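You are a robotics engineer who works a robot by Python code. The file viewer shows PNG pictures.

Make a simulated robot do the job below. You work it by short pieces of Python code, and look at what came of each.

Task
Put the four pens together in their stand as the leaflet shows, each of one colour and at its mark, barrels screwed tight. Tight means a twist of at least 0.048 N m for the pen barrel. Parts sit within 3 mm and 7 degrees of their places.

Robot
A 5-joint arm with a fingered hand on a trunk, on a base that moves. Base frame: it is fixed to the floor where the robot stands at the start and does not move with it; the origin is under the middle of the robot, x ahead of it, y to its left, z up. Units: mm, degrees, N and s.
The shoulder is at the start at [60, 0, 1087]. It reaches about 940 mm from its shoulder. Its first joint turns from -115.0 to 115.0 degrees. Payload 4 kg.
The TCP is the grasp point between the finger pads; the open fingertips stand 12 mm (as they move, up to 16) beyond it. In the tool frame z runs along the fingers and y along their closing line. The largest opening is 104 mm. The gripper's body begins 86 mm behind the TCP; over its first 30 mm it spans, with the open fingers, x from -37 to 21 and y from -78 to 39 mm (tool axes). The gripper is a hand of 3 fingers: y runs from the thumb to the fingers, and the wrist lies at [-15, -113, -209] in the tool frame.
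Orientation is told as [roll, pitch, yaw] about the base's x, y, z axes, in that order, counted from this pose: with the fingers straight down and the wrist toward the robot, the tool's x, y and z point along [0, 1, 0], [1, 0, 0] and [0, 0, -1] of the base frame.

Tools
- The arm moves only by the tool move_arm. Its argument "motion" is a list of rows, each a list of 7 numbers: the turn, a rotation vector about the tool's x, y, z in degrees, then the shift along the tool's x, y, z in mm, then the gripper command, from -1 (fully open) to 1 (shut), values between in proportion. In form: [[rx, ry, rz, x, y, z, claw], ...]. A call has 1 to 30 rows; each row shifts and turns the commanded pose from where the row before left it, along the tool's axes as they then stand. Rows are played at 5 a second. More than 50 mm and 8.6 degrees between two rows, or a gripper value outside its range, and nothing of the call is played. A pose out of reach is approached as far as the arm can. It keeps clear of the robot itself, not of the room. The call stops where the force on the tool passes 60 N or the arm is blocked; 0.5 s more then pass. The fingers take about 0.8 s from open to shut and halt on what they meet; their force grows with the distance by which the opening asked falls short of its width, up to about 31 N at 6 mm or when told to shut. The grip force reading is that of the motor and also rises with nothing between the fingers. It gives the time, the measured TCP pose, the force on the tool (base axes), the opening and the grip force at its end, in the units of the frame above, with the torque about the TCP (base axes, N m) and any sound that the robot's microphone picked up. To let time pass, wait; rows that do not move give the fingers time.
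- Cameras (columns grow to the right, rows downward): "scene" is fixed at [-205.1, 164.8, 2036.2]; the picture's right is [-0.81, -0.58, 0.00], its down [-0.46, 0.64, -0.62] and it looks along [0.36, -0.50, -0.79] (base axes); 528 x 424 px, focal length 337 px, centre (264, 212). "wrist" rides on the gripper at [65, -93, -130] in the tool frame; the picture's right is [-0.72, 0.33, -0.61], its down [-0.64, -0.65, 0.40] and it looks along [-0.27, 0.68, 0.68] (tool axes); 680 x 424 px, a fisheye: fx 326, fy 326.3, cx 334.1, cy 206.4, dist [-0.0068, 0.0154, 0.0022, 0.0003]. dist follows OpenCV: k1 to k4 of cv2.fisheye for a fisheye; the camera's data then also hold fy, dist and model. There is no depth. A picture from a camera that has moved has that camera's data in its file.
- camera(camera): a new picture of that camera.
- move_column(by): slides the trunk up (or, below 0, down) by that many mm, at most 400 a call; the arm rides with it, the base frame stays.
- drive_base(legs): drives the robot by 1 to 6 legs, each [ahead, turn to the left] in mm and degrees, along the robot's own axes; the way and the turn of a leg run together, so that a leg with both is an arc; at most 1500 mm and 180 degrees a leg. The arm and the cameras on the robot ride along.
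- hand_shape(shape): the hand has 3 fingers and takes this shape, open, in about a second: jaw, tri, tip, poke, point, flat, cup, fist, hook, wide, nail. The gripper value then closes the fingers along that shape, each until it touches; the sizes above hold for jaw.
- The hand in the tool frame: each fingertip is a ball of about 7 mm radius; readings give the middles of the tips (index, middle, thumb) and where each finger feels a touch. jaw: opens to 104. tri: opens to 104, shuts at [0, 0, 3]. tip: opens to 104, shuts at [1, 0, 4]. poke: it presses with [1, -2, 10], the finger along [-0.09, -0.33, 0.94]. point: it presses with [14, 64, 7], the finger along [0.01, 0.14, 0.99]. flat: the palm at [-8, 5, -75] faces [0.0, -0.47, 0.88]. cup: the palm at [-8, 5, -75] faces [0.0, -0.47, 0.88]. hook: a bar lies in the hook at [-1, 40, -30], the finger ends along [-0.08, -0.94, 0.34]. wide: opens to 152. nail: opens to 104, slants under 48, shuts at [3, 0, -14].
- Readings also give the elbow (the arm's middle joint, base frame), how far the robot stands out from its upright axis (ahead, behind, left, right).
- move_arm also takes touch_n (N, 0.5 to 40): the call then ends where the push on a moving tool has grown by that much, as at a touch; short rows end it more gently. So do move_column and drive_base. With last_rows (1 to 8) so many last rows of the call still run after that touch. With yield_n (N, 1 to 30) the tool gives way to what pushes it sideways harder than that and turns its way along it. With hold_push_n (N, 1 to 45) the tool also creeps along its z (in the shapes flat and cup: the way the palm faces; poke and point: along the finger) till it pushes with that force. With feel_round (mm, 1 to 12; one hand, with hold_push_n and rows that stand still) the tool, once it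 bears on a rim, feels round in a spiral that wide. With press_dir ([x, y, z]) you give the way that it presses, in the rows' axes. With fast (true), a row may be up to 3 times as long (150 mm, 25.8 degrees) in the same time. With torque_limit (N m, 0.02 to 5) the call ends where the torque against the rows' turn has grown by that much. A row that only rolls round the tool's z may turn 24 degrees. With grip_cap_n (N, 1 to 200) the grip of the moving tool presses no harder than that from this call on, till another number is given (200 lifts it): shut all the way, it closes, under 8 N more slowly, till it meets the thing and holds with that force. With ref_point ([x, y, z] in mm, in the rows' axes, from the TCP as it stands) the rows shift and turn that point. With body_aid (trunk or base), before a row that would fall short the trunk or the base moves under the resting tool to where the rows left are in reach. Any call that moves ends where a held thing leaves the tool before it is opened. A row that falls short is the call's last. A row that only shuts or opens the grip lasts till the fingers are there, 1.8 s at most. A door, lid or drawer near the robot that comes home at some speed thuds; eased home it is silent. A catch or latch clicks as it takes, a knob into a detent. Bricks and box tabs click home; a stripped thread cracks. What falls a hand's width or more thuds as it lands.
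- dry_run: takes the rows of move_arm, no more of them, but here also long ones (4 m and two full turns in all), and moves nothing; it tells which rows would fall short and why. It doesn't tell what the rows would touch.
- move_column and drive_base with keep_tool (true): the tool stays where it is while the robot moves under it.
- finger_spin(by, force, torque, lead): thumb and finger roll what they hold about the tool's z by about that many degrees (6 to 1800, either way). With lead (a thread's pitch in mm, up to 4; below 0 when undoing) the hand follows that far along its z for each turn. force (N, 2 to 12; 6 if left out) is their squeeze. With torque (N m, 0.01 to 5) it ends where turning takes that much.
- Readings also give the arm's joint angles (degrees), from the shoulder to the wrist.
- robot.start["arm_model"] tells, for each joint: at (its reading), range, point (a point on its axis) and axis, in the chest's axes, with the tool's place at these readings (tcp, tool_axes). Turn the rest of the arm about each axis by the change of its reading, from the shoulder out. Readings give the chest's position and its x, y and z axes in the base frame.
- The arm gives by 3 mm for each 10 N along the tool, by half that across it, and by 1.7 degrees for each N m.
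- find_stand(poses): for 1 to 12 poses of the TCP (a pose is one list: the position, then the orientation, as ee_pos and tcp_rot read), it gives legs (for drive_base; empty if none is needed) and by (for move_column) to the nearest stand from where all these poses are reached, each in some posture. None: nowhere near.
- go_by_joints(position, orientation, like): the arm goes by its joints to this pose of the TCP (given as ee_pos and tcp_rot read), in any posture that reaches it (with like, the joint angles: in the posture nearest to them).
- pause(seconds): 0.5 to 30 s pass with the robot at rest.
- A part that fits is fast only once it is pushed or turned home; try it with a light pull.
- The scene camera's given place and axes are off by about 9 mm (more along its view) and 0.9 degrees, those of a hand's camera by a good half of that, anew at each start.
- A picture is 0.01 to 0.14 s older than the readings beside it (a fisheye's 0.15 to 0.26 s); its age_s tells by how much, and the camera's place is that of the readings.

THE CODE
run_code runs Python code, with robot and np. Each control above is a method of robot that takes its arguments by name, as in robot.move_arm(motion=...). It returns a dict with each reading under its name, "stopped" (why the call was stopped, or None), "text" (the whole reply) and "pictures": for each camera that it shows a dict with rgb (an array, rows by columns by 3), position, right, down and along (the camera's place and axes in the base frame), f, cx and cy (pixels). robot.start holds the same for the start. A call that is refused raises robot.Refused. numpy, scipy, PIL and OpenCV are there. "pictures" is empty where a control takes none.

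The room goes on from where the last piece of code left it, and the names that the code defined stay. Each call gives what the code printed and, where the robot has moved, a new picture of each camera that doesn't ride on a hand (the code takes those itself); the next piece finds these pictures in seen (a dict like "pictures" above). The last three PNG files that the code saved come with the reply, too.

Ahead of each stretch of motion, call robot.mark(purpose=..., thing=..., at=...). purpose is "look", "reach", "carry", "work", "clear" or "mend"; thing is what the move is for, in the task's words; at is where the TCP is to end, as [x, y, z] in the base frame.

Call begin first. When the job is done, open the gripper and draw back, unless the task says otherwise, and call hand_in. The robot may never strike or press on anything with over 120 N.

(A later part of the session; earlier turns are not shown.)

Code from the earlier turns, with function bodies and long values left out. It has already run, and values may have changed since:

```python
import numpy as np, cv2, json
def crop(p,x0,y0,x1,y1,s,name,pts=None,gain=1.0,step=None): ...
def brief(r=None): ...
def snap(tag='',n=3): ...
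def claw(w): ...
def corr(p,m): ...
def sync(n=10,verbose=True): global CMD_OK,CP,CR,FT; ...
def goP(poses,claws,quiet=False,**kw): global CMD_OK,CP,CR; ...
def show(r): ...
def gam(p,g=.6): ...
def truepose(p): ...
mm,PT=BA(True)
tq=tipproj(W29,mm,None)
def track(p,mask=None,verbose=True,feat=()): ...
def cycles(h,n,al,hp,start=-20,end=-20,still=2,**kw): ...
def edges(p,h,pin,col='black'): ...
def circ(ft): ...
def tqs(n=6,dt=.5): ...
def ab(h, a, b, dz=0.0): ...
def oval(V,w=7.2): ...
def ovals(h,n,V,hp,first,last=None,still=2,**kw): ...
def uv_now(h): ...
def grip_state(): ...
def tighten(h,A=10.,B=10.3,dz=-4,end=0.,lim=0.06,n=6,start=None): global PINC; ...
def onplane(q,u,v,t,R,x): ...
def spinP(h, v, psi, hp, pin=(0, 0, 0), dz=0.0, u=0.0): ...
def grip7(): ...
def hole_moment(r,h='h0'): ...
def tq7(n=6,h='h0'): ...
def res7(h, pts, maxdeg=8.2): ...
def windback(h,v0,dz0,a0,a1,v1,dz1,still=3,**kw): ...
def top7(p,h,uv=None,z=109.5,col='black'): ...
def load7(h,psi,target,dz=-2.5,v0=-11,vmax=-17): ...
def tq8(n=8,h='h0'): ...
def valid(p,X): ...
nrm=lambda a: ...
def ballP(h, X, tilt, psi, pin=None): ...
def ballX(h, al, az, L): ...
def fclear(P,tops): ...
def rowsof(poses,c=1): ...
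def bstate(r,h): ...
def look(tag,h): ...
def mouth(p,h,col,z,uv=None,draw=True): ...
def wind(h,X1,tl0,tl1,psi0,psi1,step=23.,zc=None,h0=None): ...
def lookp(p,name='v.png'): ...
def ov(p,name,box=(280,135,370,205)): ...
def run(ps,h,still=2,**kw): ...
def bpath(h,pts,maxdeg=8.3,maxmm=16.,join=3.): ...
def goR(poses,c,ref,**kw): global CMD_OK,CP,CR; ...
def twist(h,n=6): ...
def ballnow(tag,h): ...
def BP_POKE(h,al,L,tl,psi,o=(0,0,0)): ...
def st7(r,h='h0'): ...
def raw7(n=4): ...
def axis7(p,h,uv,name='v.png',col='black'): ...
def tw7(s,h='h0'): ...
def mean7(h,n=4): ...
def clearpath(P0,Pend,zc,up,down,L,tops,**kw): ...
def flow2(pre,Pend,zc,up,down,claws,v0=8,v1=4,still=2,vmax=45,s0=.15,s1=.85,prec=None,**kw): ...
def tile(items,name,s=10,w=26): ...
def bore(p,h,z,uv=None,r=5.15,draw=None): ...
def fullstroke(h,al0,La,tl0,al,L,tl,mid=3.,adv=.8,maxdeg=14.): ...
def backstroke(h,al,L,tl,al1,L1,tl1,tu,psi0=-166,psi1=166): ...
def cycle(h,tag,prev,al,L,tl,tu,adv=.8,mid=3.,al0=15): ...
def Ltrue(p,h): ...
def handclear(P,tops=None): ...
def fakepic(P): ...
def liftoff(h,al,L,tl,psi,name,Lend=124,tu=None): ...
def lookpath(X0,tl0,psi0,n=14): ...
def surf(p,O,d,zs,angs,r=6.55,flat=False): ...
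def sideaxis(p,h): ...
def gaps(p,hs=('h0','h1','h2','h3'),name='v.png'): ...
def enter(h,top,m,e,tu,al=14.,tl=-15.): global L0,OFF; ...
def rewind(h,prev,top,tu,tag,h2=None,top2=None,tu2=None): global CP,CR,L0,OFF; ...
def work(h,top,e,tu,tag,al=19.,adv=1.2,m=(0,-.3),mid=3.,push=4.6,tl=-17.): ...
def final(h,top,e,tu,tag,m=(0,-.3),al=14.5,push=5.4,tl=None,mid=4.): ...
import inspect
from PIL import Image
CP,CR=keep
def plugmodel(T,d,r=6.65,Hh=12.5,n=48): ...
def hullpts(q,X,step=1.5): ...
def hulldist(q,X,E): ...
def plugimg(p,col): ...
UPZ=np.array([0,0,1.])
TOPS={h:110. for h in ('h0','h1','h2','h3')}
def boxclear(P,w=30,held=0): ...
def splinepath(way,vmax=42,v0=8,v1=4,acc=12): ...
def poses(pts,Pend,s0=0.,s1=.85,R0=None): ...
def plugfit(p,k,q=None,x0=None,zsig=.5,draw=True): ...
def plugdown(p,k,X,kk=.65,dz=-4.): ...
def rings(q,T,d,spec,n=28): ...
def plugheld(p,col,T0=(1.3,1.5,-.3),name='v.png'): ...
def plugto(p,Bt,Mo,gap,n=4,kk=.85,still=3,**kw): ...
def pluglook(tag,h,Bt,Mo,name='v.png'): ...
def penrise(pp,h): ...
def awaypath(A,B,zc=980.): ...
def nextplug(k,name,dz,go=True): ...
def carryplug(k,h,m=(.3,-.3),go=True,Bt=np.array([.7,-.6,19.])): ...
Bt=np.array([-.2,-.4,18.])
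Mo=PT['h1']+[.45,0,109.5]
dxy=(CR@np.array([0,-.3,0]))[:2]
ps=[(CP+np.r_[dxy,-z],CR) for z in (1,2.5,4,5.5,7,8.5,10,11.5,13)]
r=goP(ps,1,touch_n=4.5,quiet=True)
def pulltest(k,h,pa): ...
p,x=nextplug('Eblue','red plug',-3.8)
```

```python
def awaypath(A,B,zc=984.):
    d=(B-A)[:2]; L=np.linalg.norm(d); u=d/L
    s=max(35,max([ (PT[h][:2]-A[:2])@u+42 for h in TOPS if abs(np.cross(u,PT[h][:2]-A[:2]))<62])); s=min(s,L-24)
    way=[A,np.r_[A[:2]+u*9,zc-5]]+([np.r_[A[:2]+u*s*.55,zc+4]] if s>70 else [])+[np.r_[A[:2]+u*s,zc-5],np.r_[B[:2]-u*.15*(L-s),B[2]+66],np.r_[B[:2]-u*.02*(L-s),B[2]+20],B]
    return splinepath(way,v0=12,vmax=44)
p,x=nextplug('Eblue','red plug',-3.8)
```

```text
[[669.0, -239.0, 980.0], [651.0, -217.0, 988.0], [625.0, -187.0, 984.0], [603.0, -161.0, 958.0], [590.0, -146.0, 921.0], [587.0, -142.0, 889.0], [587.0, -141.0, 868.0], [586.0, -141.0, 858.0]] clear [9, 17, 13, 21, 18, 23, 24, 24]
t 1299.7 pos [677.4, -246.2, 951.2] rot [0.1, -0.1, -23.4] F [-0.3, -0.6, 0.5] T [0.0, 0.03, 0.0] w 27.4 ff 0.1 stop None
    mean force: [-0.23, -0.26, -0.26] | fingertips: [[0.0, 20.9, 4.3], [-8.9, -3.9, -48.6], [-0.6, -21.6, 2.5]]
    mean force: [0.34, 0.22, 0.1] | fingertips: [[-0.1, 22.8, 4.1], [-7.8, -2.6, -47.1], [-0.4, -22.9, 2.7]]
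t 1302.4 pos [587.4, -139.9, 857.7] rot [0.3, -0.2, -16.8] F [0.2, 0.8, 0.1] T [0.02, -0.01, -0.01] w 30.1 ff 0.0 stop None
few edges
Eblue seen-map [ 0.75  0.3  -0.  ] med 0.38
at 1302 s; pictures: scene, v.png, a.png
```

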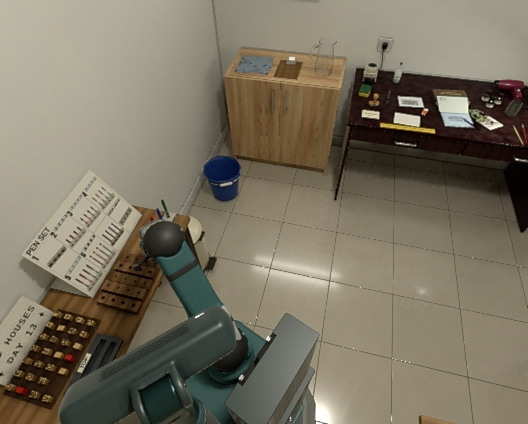

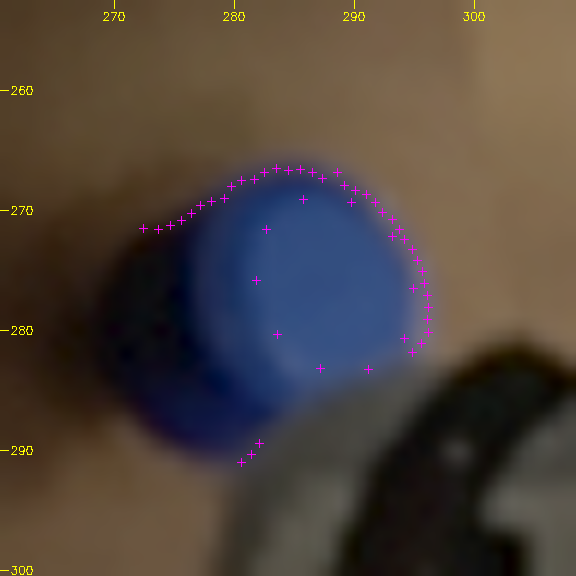

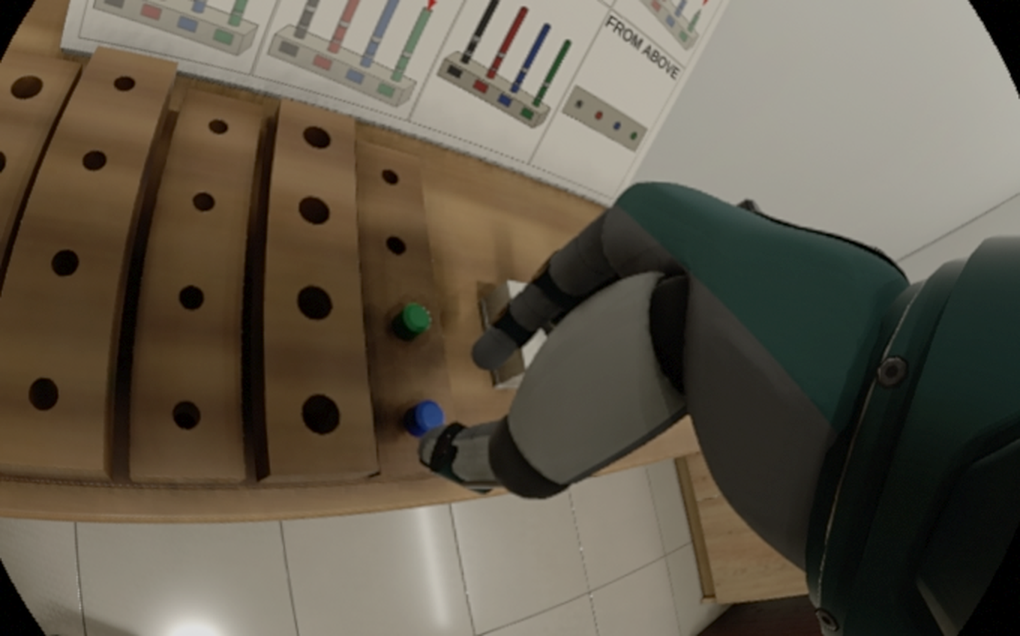

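```python
p=plugdown(p,'Eblue',PT['Eblue']+[.4,.3,0],kk=.75,dz=-3.3)
```

```text
cmd-true [-1.3  -1.05  0.23]
    mean force: [-0.11, 0.2, -0.79] | fingertips: [[0.5, 20.2, 3.5], [-9.1, -2.9, -46.7], [0.2, -21.2, 3.4]]
few edges
Eblue seen-map [-0.79  0.97 -0.  ] med 0.58
plug in tool [ 2.16 -1.34 -0.39] pin z 825.6 touch None
at 1304 s; pictures: scene, v.png
```

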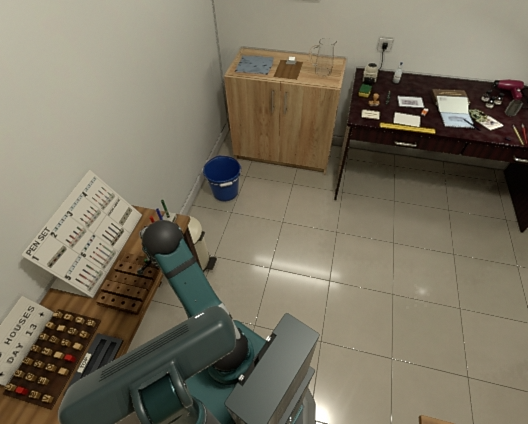

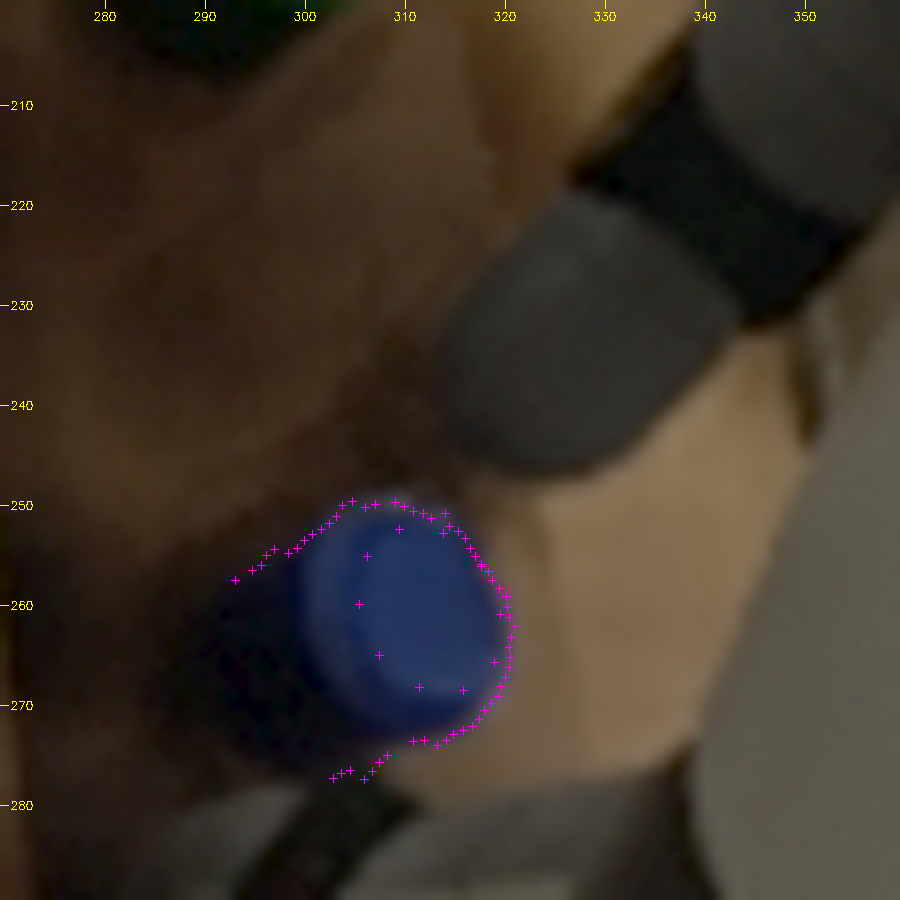

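```python
P1=(CP+CR@np.array([1.8,-.4,0.]),CR)
r=goP([P1,P1,P1,P1],[claw(26),claw(26),1,1],grip_cap_n=10,quiet=True); show(r); brief()
p=snap('Eblue_grip',6); crop(gam(p,.5),275,225,345,290,14,'v.png')
```

```text
mean force: [0.24, 0.1, 0.09] | fingertips: [[0.9, 12.6, 2.7], [-7.8, -3.1, -52.6], [0.4, -10.5, 1.4]] | touch: [[1.0, 8.7, 3.1], -, [0.4, -5.1, 2.9]]
t 1306.3 pos [586.0, -139.8, 829.9] rot [0.2, -0.2, -16.7] F [0.6, -0.3, -0.2] T [0.01, -0.03, 0.02] w 12.9 ff 10.4 stop None
at 1306 s; pictures: scene, v.png
```

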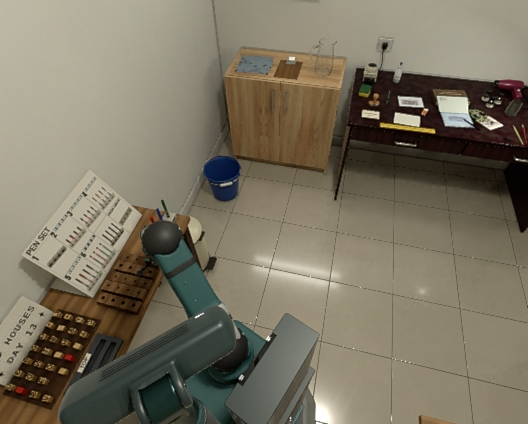

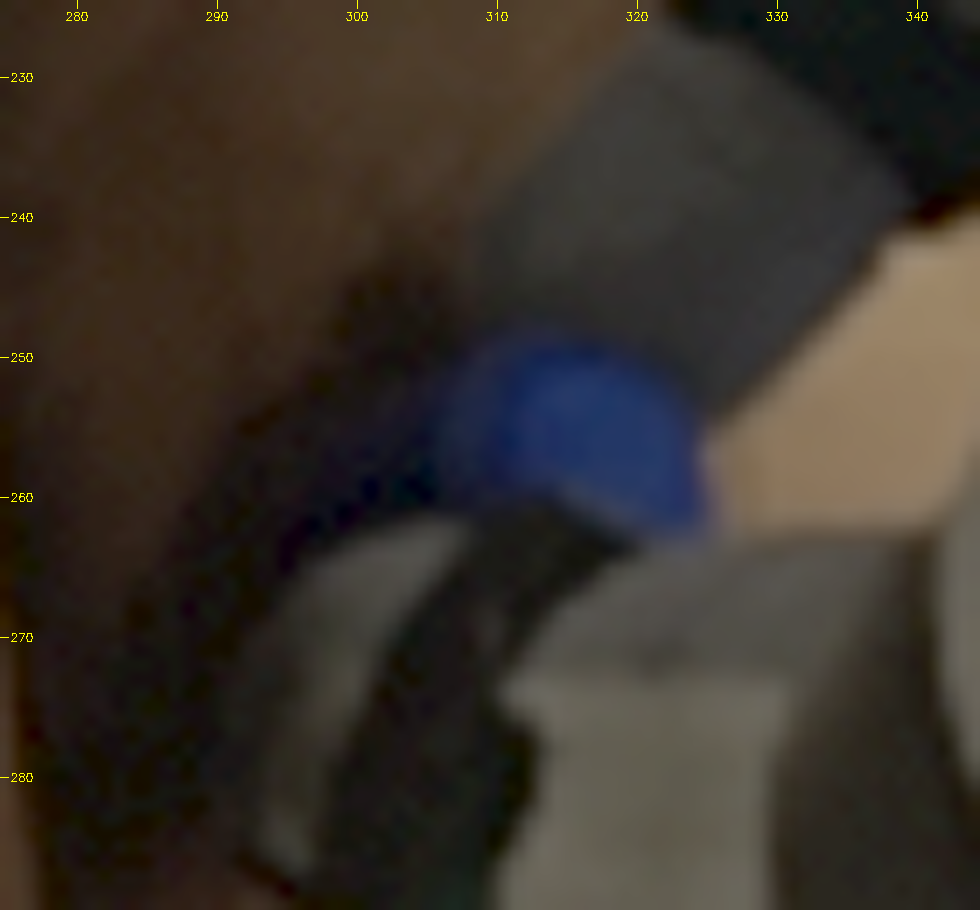

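```python
p=carryplug('Eblue','h2',m=(0,-1.),Bt=np.array([.4,1.5,18.]))
if p is not None:
    q=corr(p,mm); M2=bore(p,'h2',109.5); t,R=truepose(p); print('mouth in tool',R.T@(M2-t),'cmd-true',CP-t)
    crop(gam(p,.5),270,238,330,290,18,'v.png',pts=rings(tq,np.array([.6,1.8,-.6]),UPZ,[(0,4.65),(2,6.6),(12.5,6.6),(18.5,5.)],20))
```

```text
[[586.0, -140.0, 868.0], [588.0, -143.0, 897.0], [594.0, -151.0, 934.0], [604.0, -166.0, 967.0], [622.0, -192.0, 986.0], [644.0, -224.0, 988.0], [664.0, -254.0, 988.0], [680.0, -277.0, 987.0], [689.0, -290.0, 979.0], [692.0, -294.0, 972.0]] clear [24, 21, 15, 26, 16, 18, 10, 17, 13, 6]
at 1306 s; pictures: none, as the robot has not moved
```

```python
src=inspect.getsource(carryplug).replace('min(cl)<7','min(cl[:-1])<7'); exec(src)
p=carryplug('Eblue','h2',m=(0,-1.),Bt=np.array([.4,1.5,18.]))
if p is not None:
    q=corr(p,mm); M2=bore(p,'h2',109.5); t,R=truepose(p); print('mouth in tool',R.T@(M2-t),'cmd-true',CP-t)
    crop(gam(p,.5),270,238,330,290,18,'v.png',pts=rings(tq,np.array([.6,1.8,-.6]),UPZ,[(0,4.65),(2,6.6),(12.5,6.6),(18.5,5.)],20))
```

```text
[[586.0, -140.0, 868.0], [588.0, -143.0, 897.0], [594.0, -151.0, 934.0], [604.0, -166.0, 967.0], [622.0, -192.0, 986.0], [644.0, -224.0, 988.0], [664.0, -254.0, 988.0], [680.0, -277.0, 987.0], [689.0, -290.0, 979.0], [692.0, -294.0, 972.0]] clear [24, 21, 15, 26, 16, 18, 10, 17, 13, 6]
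    mean force: [-0.04, 0.1, 0.01] | fingertips: [[0.9, 12.6, 2.7], [-8.3, -2.6, -58.8], [1.1, -10.3, 2.4]] | touch: [[0.2, 9.2, 3.3], -, [0.6, -5.0, 3.3]]
t 1309.6 pos [690.3, -294.6, 971.8] rot [-0.1, -0.1, -26.0] F [-0.2, 0.3, 0.0] T [0.06, 0.03, 0.04] w 13.0 ff 9.5 stop None
track dp [-0.23  0.63 -0.57  0.02  0.01 -0.06] {'back': 75, 'front': 89, 'left': 23}
h2 bore [  0.12  -0.66 109.5 ] r 4.90
mouth in tool [ 1.14  2.46 33.17] cmd-true [ 1.14 -0.18  0.84]
at 1310 s; pictures: scene, a.png, v.png
```

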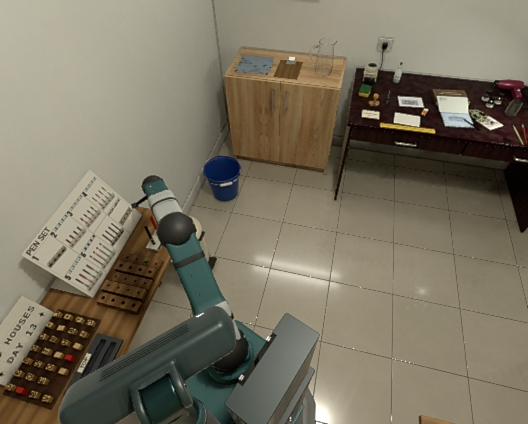

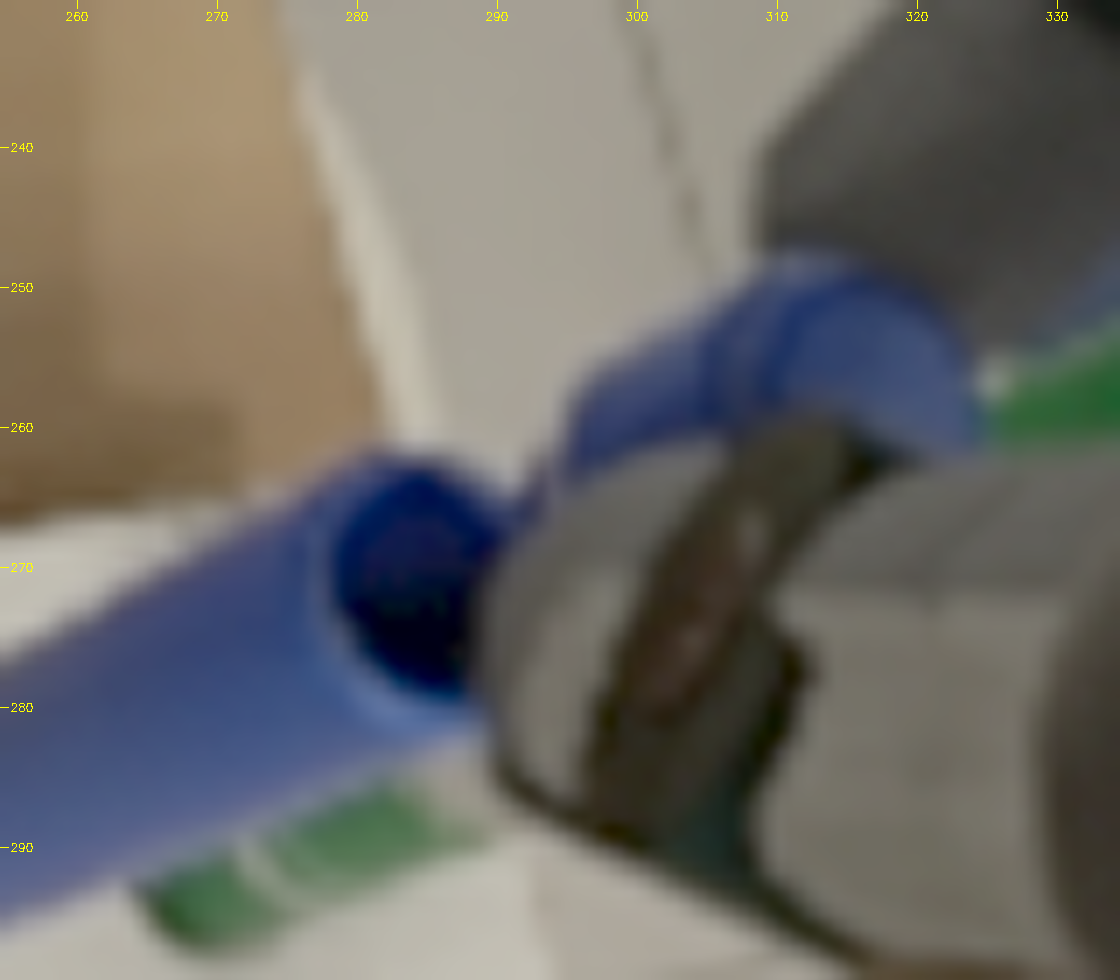

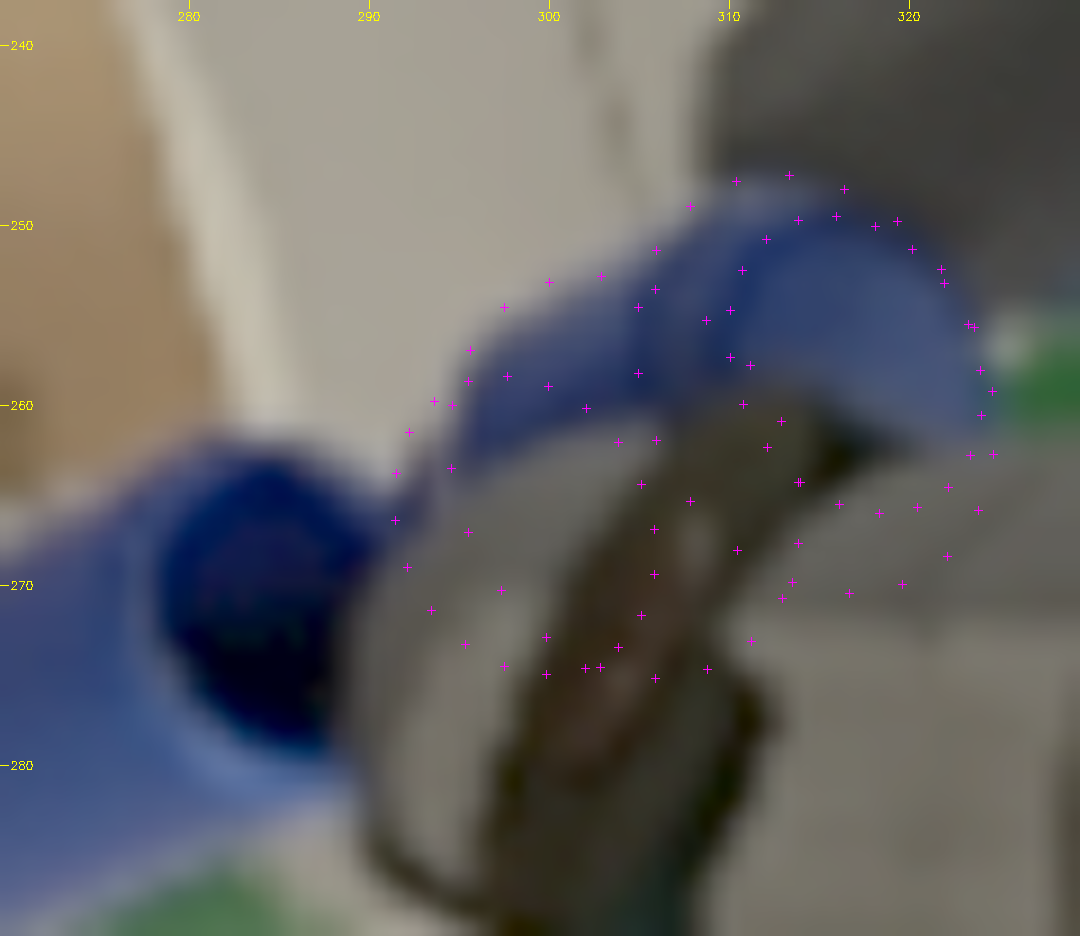

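```python
Bt=np.array([.35,1.7,17.9]); Mo=PT['h2']+[.1,-.9,109.5]
plugto(p,Bt,Mo,2.8); p=pluglook('Eblue_near','h2',Bt,Mo)
```

```text
mean force: [0.16, 0.33, -0.09] | fingertips: [[0.9, 12.6, 2.7], [-8.3, -2.6, -58.8], [1.1, -10.3, 2.4]] | touch: [[1.0, 9.8, 3.3], -, [0.6, -4.7, 3.2]]
t 1311.1 pos [692.8, -294.6, 959.5] rot [-0.1, -0.1, -26.0] F [1.1, -0.3, -0.1] T [-0.02, 0.02, 0.02] w 13.0 ff 10.1 stop None
track dp [-0.5   0.47 -0.33  0.01  0.01 -0.02] {'back': 70, 'front': 85, 'left': 23}
mouth - stem end (tool) [-0.37 -0.49  2.98] cmd-true [ 0.39 -0.31  0.41]
at 1311 s; pictures: scene, v.png
```

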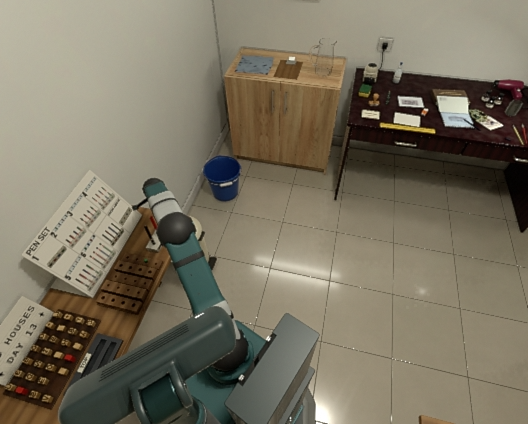

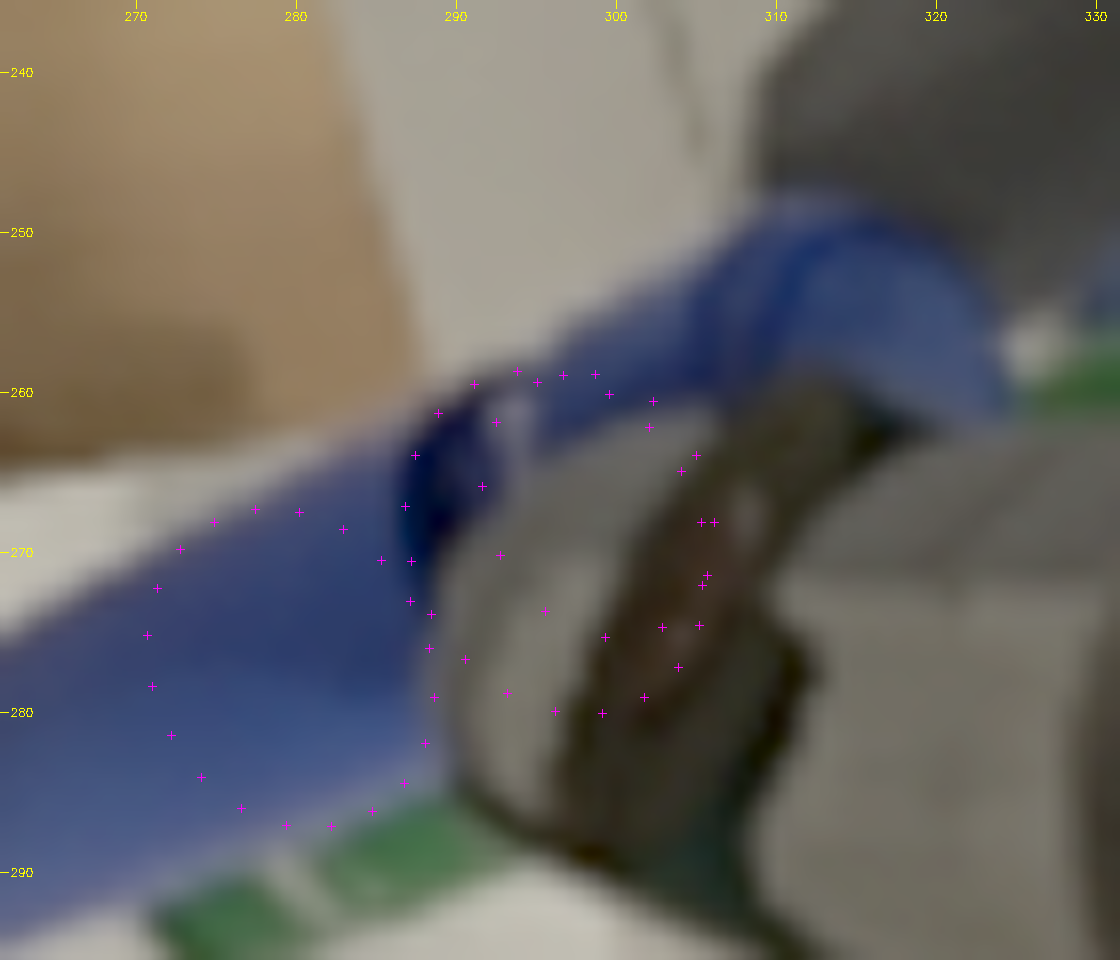

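```python
robot.mark(purpose='work',thing='blue plug',at=[693.,-294.,950.])
ps=[(CP+[0,0,-z],CR) for z in (1.5,3,4.5,6,7.5,9,10.5,12,13.5,15)]
r=goP(ps,1,touch_n=4.5,quiet=True); show(r); brief(); print(r.get('heard'))
p=pluglook('Eblue_touch','h2',Bt,Mo,'b.png')
if r.get('heard')=='snap': dz=pulltest('Eblue','h2',p)
```

```text
fingertips: [[0.9, 12.6, 2.7], [-8.3, -2.6, -58.8], [1.2, -10.0, 2.6]] | touch: [[0.9, 9.5, 2.3], -, [1.0, -5.0, 3.5]] | heard: snap | stopped in row 9: the force on the tool changed by as much as was asked; the commanded pose now lies on the row's line, as far along as the tool got
t 1313.5 pos [692.3, -293.6, 951.7] rot [-0.1, -0.1, -26.0] F [0.9, 0.5, 1.6] T [-0.03, 0.0, -0.02] w 13.5 ff 9.7 stop stopped in row 9: the force on the tool changed by as much as was asked; the commanded pose now lies on the row's line, as far along as the tool got
snap
track dp [ 0.68  0.1  -0.81  0.01 -0.   -0.02] {'back': 65, 'front': 83, 'left': 23}
mouth - stem end (tool) [-0.47 -0.87 -5.46] cmd-true [ 0.01 -0.22 -6.15]
    mean force: [0.27, 0.26, -0.3] | fingertips: [[0.9, 12.6, 2.7], [-8.3, -2.6, -58.8], [1.2, -10.0, 2.6]] | touch: [[1.3, 8.8, 3.2], -, [1.0, -4.6, 3.0]]
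t 1314.3 pos [692.1, -294.3, 955.0] rot [-0.1, -0.1, -26.0] F [-0.2, -0.4, 0.3] T [0.03, 0.0, 0.01] w 13.4 ff 9.9 stop None
track dp [ 0.2   0.2  -0.18  0.01  0.   -0.01] {'back': 70, 'front': 84, 'left': 23}
rose 4.3
at 1314 s; pictures: scene, b.png, v.png, a.png
```

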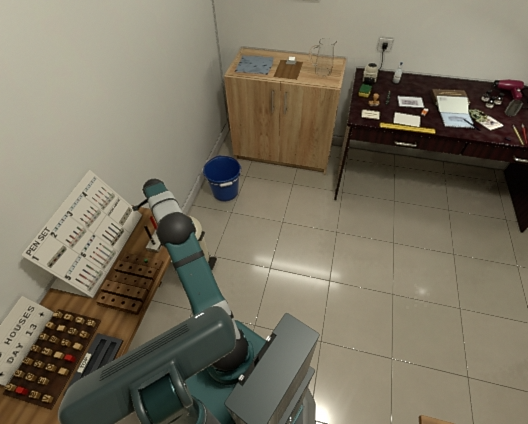

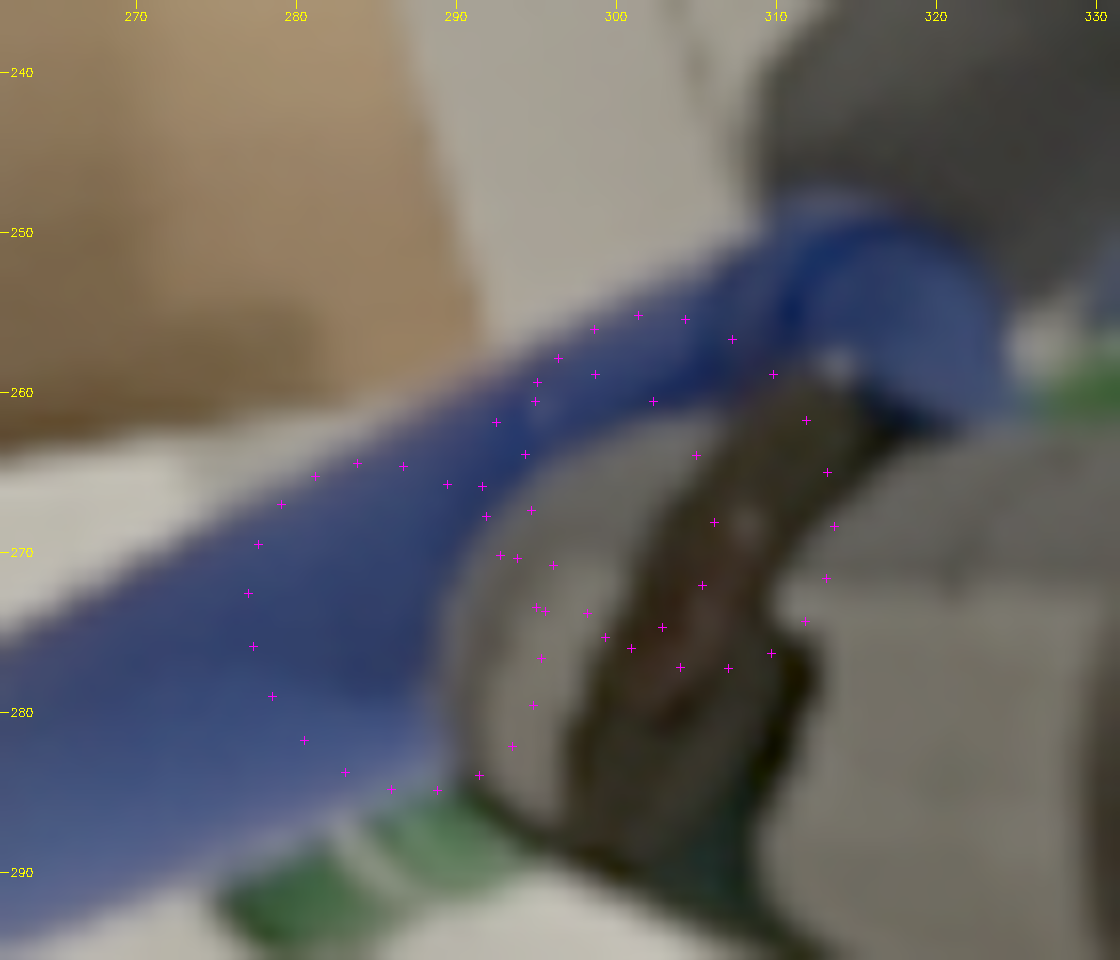

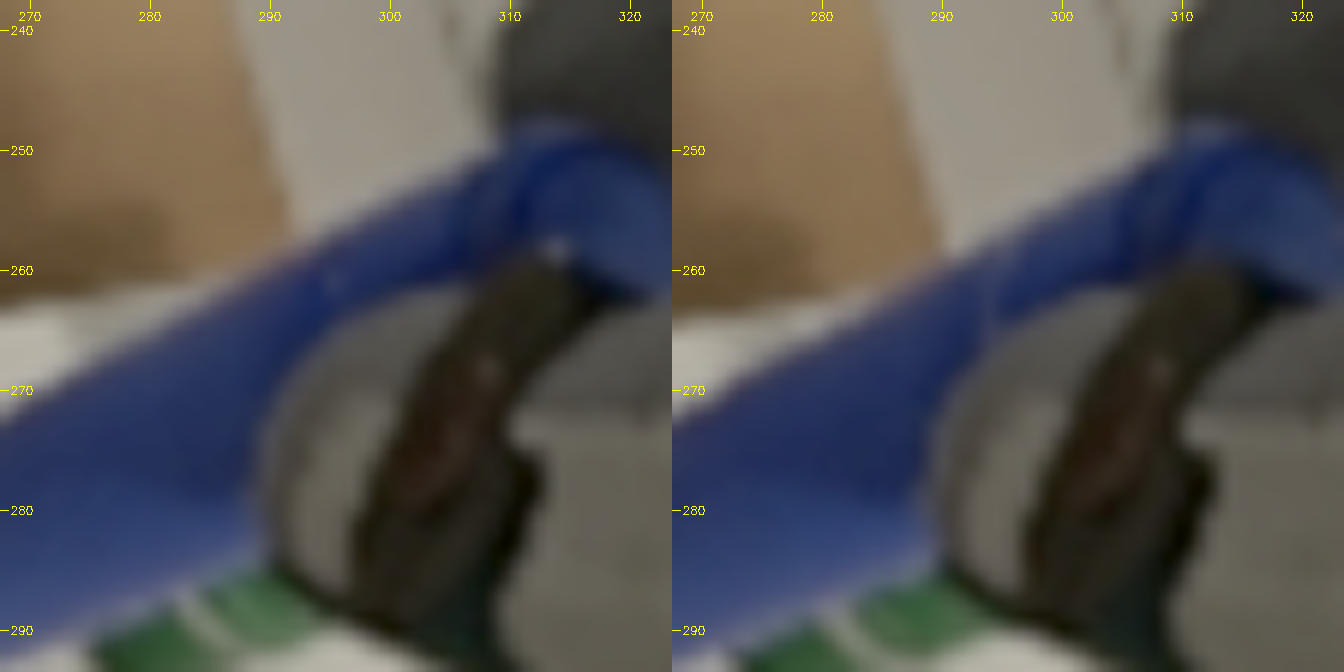

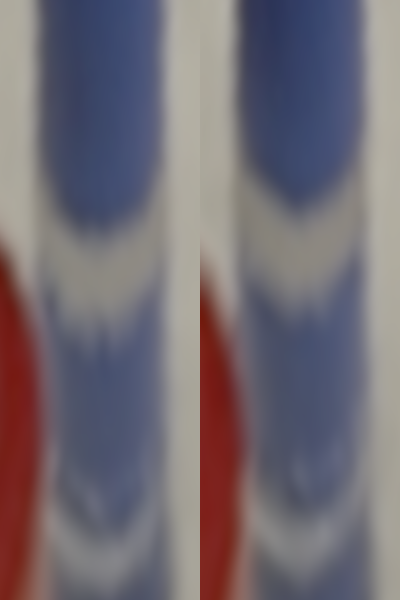

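```python
TOPS['h2']=123.
p,x=nextplug('Egreen','blue plug',-4.2)
```

```text
[[689.0, -284.0, 980.0], [678.0, -257.0, 987.0], [663.0, -218.0, 988.0], [647.0, -178.0, 986.0], [634.0, -145.0, 961.0], [628.0, -130.0, 922.0], [627.0, -126.0, 889.0], [626.0, -126.0, 868.0], [626.0, -125.0, 858.0]] clear [9, 17, 17, 15, 12, 26, 27, 18, 18]
t 1316.2 pos [692.9, -294.5, 950.8] rot [-0.1, -0.1, -26.0] F [-1.0, -0.6, 0.5] T [0.03, -0.02, 0.01] w 26.1 ff 0.0 stop None
    mean force: [-0.16, -0.07, -0.13] | fingertips: [[-0.4, 21.2, 4.8], [-8.7, -3.7, -47.4], [-0.7, -20.8, 2.5]]
    mean force: [0.4, -0.11, 0.01] | fingertips: [[0.0, 22.1, 3.8], [-9.1, -3.3, -46.7], [0.2, -23.3, 3.7]]
t 1319.1 pos [625.0, -126.7, 858.5] rot [0.0, -0.1, -14.1] F [0.0, -0.7, 1.7] T [-0.01, 0.04, -0.02] w 25.7 ff 0.1 stop None
track dp [ 0.31  0.12  0.04 -0.   -0.    0.  ] {'front': 18}
Egreen seen-map [ 0.44 -0.13 -0.  ] med 0.52
at 1319 s; pictures: scene, v.png, a.png
```

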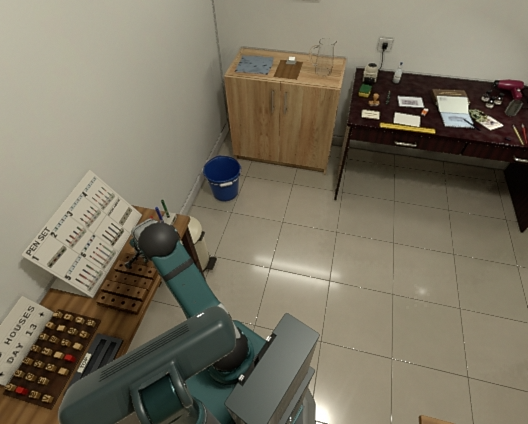

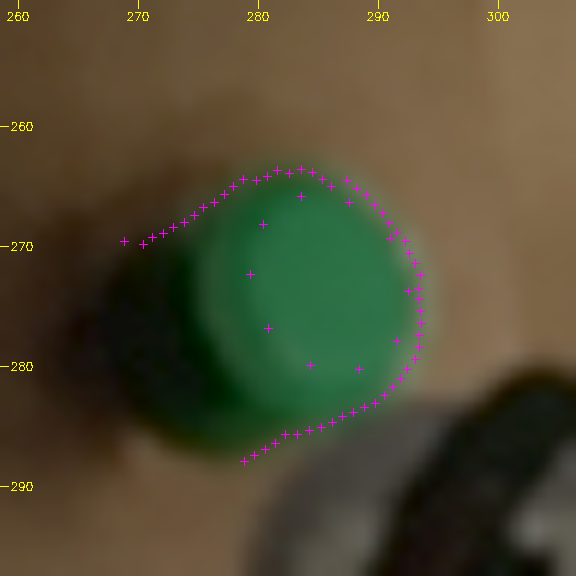

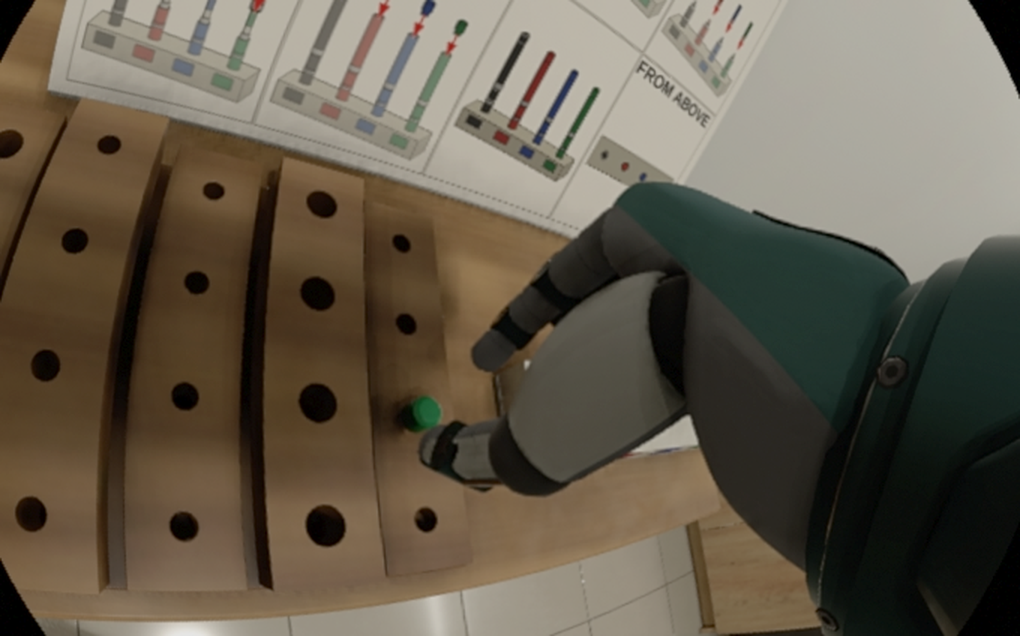

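```python
p=plugdown(p,'Egreen',PT['Egreen']+[.1,.1,0],kk=.85,dz=-3.4)
```

```text
cmd-true [0.04 1.47 0.54]
    mean force: [-0.08, 0.02, 0.08] | fingertips: [[0.6, 19.3, 4.0], [-9.2, -3.7, -46.7], [-0.2, -21.3, 4.2]]
few edges
Egreen seen-map [ 0.37  0.38 -0.  ] med 0.74
plug in tool [-0.71 -0.74 -0.44] pin z 825.6 touch None
at 1321 s; pictures: scene, v.png
```

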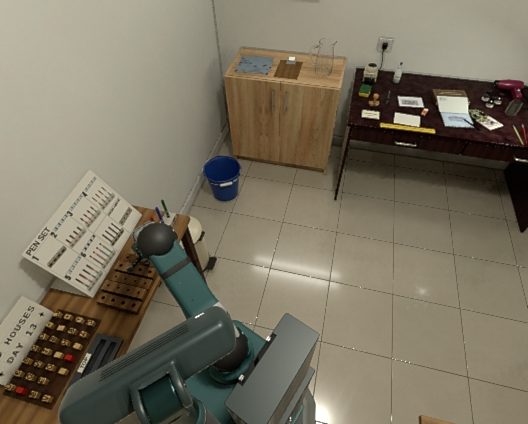

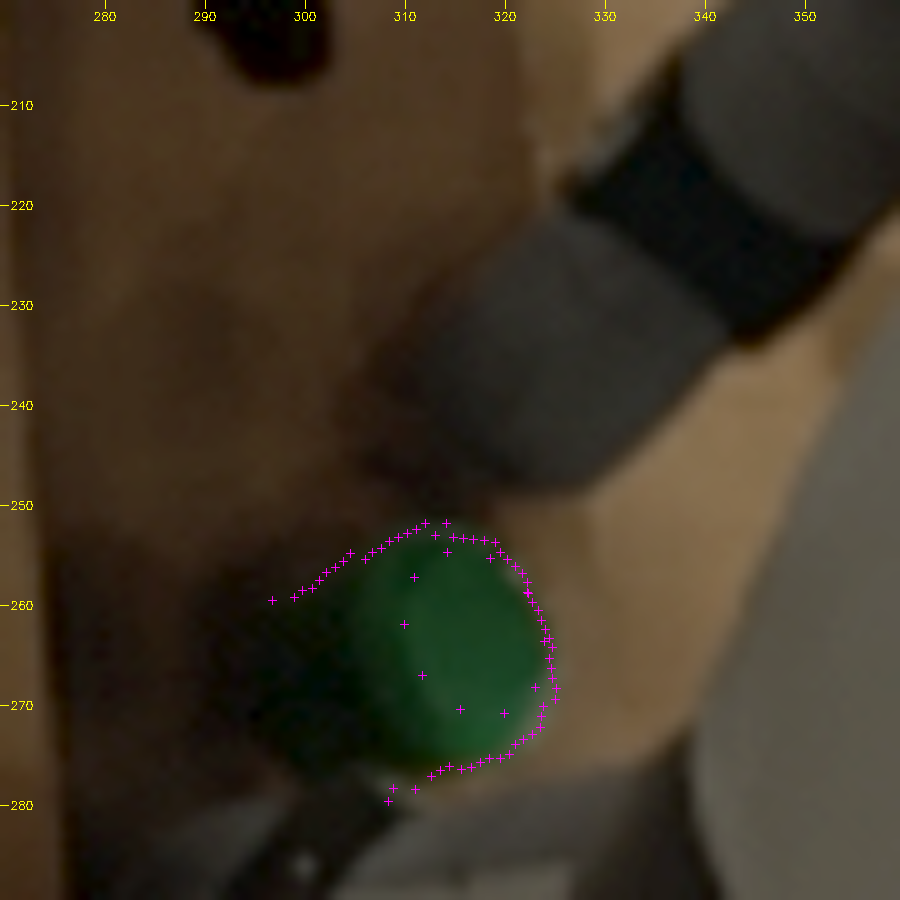

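```python
P1=(CP+CR@np.array([-1.3,0,0.]),CR)
r=goP([P1,P1,P1,P1],[claw(26),claw(26),1,1],grip_cap_n=10,quiet=True); show(r); brief()
p=snap('Egreen_grip',6); crop(gam(p,.5),275,225,345,290,14,'v.png')
```

```text
mean force: [0.12, 0.09, -0.04] | fingertips: [[1.4, 10.2, 3.3], [-9.0, -2.6, -54.1], [-1.1, -12.8, 2.8]] | touch: [[1.2, 5.5, 3.9], -, [-0.8, -6.6, 2.9]]
t 1322.7 pos [626.9, -125.2, 829.6] rot [0.0, 0.0, -14.0] F [0.8, 0.1, -0.5] T [-0.01, -0.02, 0.04] w 7.3 ff 10.3 stop None
at 1323 s; pictures: scene, v.png
```

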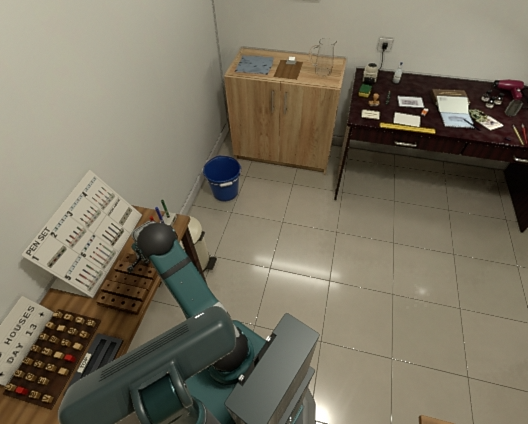

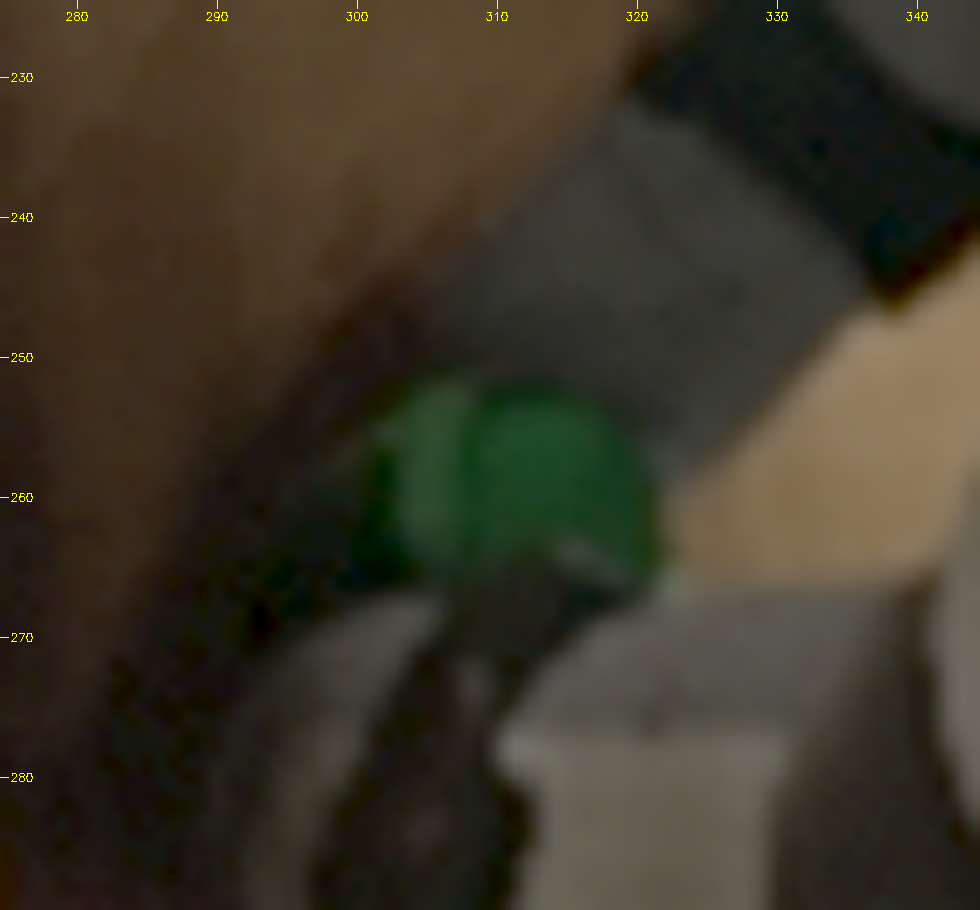

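```python
p=carryplug('Egreen','h3',m=(0,-1.),Bt=np.array([.4,-.4,18.5]))
if p is not None:
    q=corr(p,mm); M3=bore(p,'h3',109.5); t,R=truepose(p); print('mouth in tool',R.T@(M3-t),'cmd-true',CP-t)
    crop(gam(p,.5),270,238,330,290,18,'v.png',pts=rings(tq,np.array([.8,-.4,0.]),UPZ,[(0,4.65),(2,6.6),(12.5,6.6),(18.5,5.)],20))
```

```text
[[626.0, -126.0, 869.0], [628.0, -129.0, 900.0], [631.0, -136.0, 938.0], [637.0, -152.0, 973.0], [650.0, -185.0, 988.0], [664.0, -221.0, 989.0], [678.0, -258.0, 988.0], [692.0, -294.0, 989.0], [703.0, -321.0, 987.0], [709.0, -337.0, 980.0], [711.0, -341.0, 973.0]] clear [18, 27, 22, 9, 11, 14, 9, 10, 17, 14, 7]
    mean force: [0.32, 0.02, -0.08] | fingertips: [[1.4, 10.2, 3.3], [-8.9, -1.4, -59.1], [-0.2, -12.5, 3.0]] | touch: [[0.9, 5.4, 3.4], -, [0.0, -8.1, 2.9]]
t 1326.3 pos [710.7, -341.1, 970.9] rot [-0.1, 0.1, -28.7] F [0.8, -0.4, -0.7] T [-0.01, -0.01, 0.0] w 8.1 ff 9.9 stop None
track dp [ 0.3   0.77 -0.42  0.02 -0.   -0.  ] {'back': 91, 'front': 98, 'left': 16}
h3 bore [ -0.37  -0.38 109.5 ] r 5.19
mouth in tool [-0.28 -0.13 32.73] cmd-true [ 0.23 -1.37  1.77]
at 1326 s; pictures: scene, a.png, v.png
```

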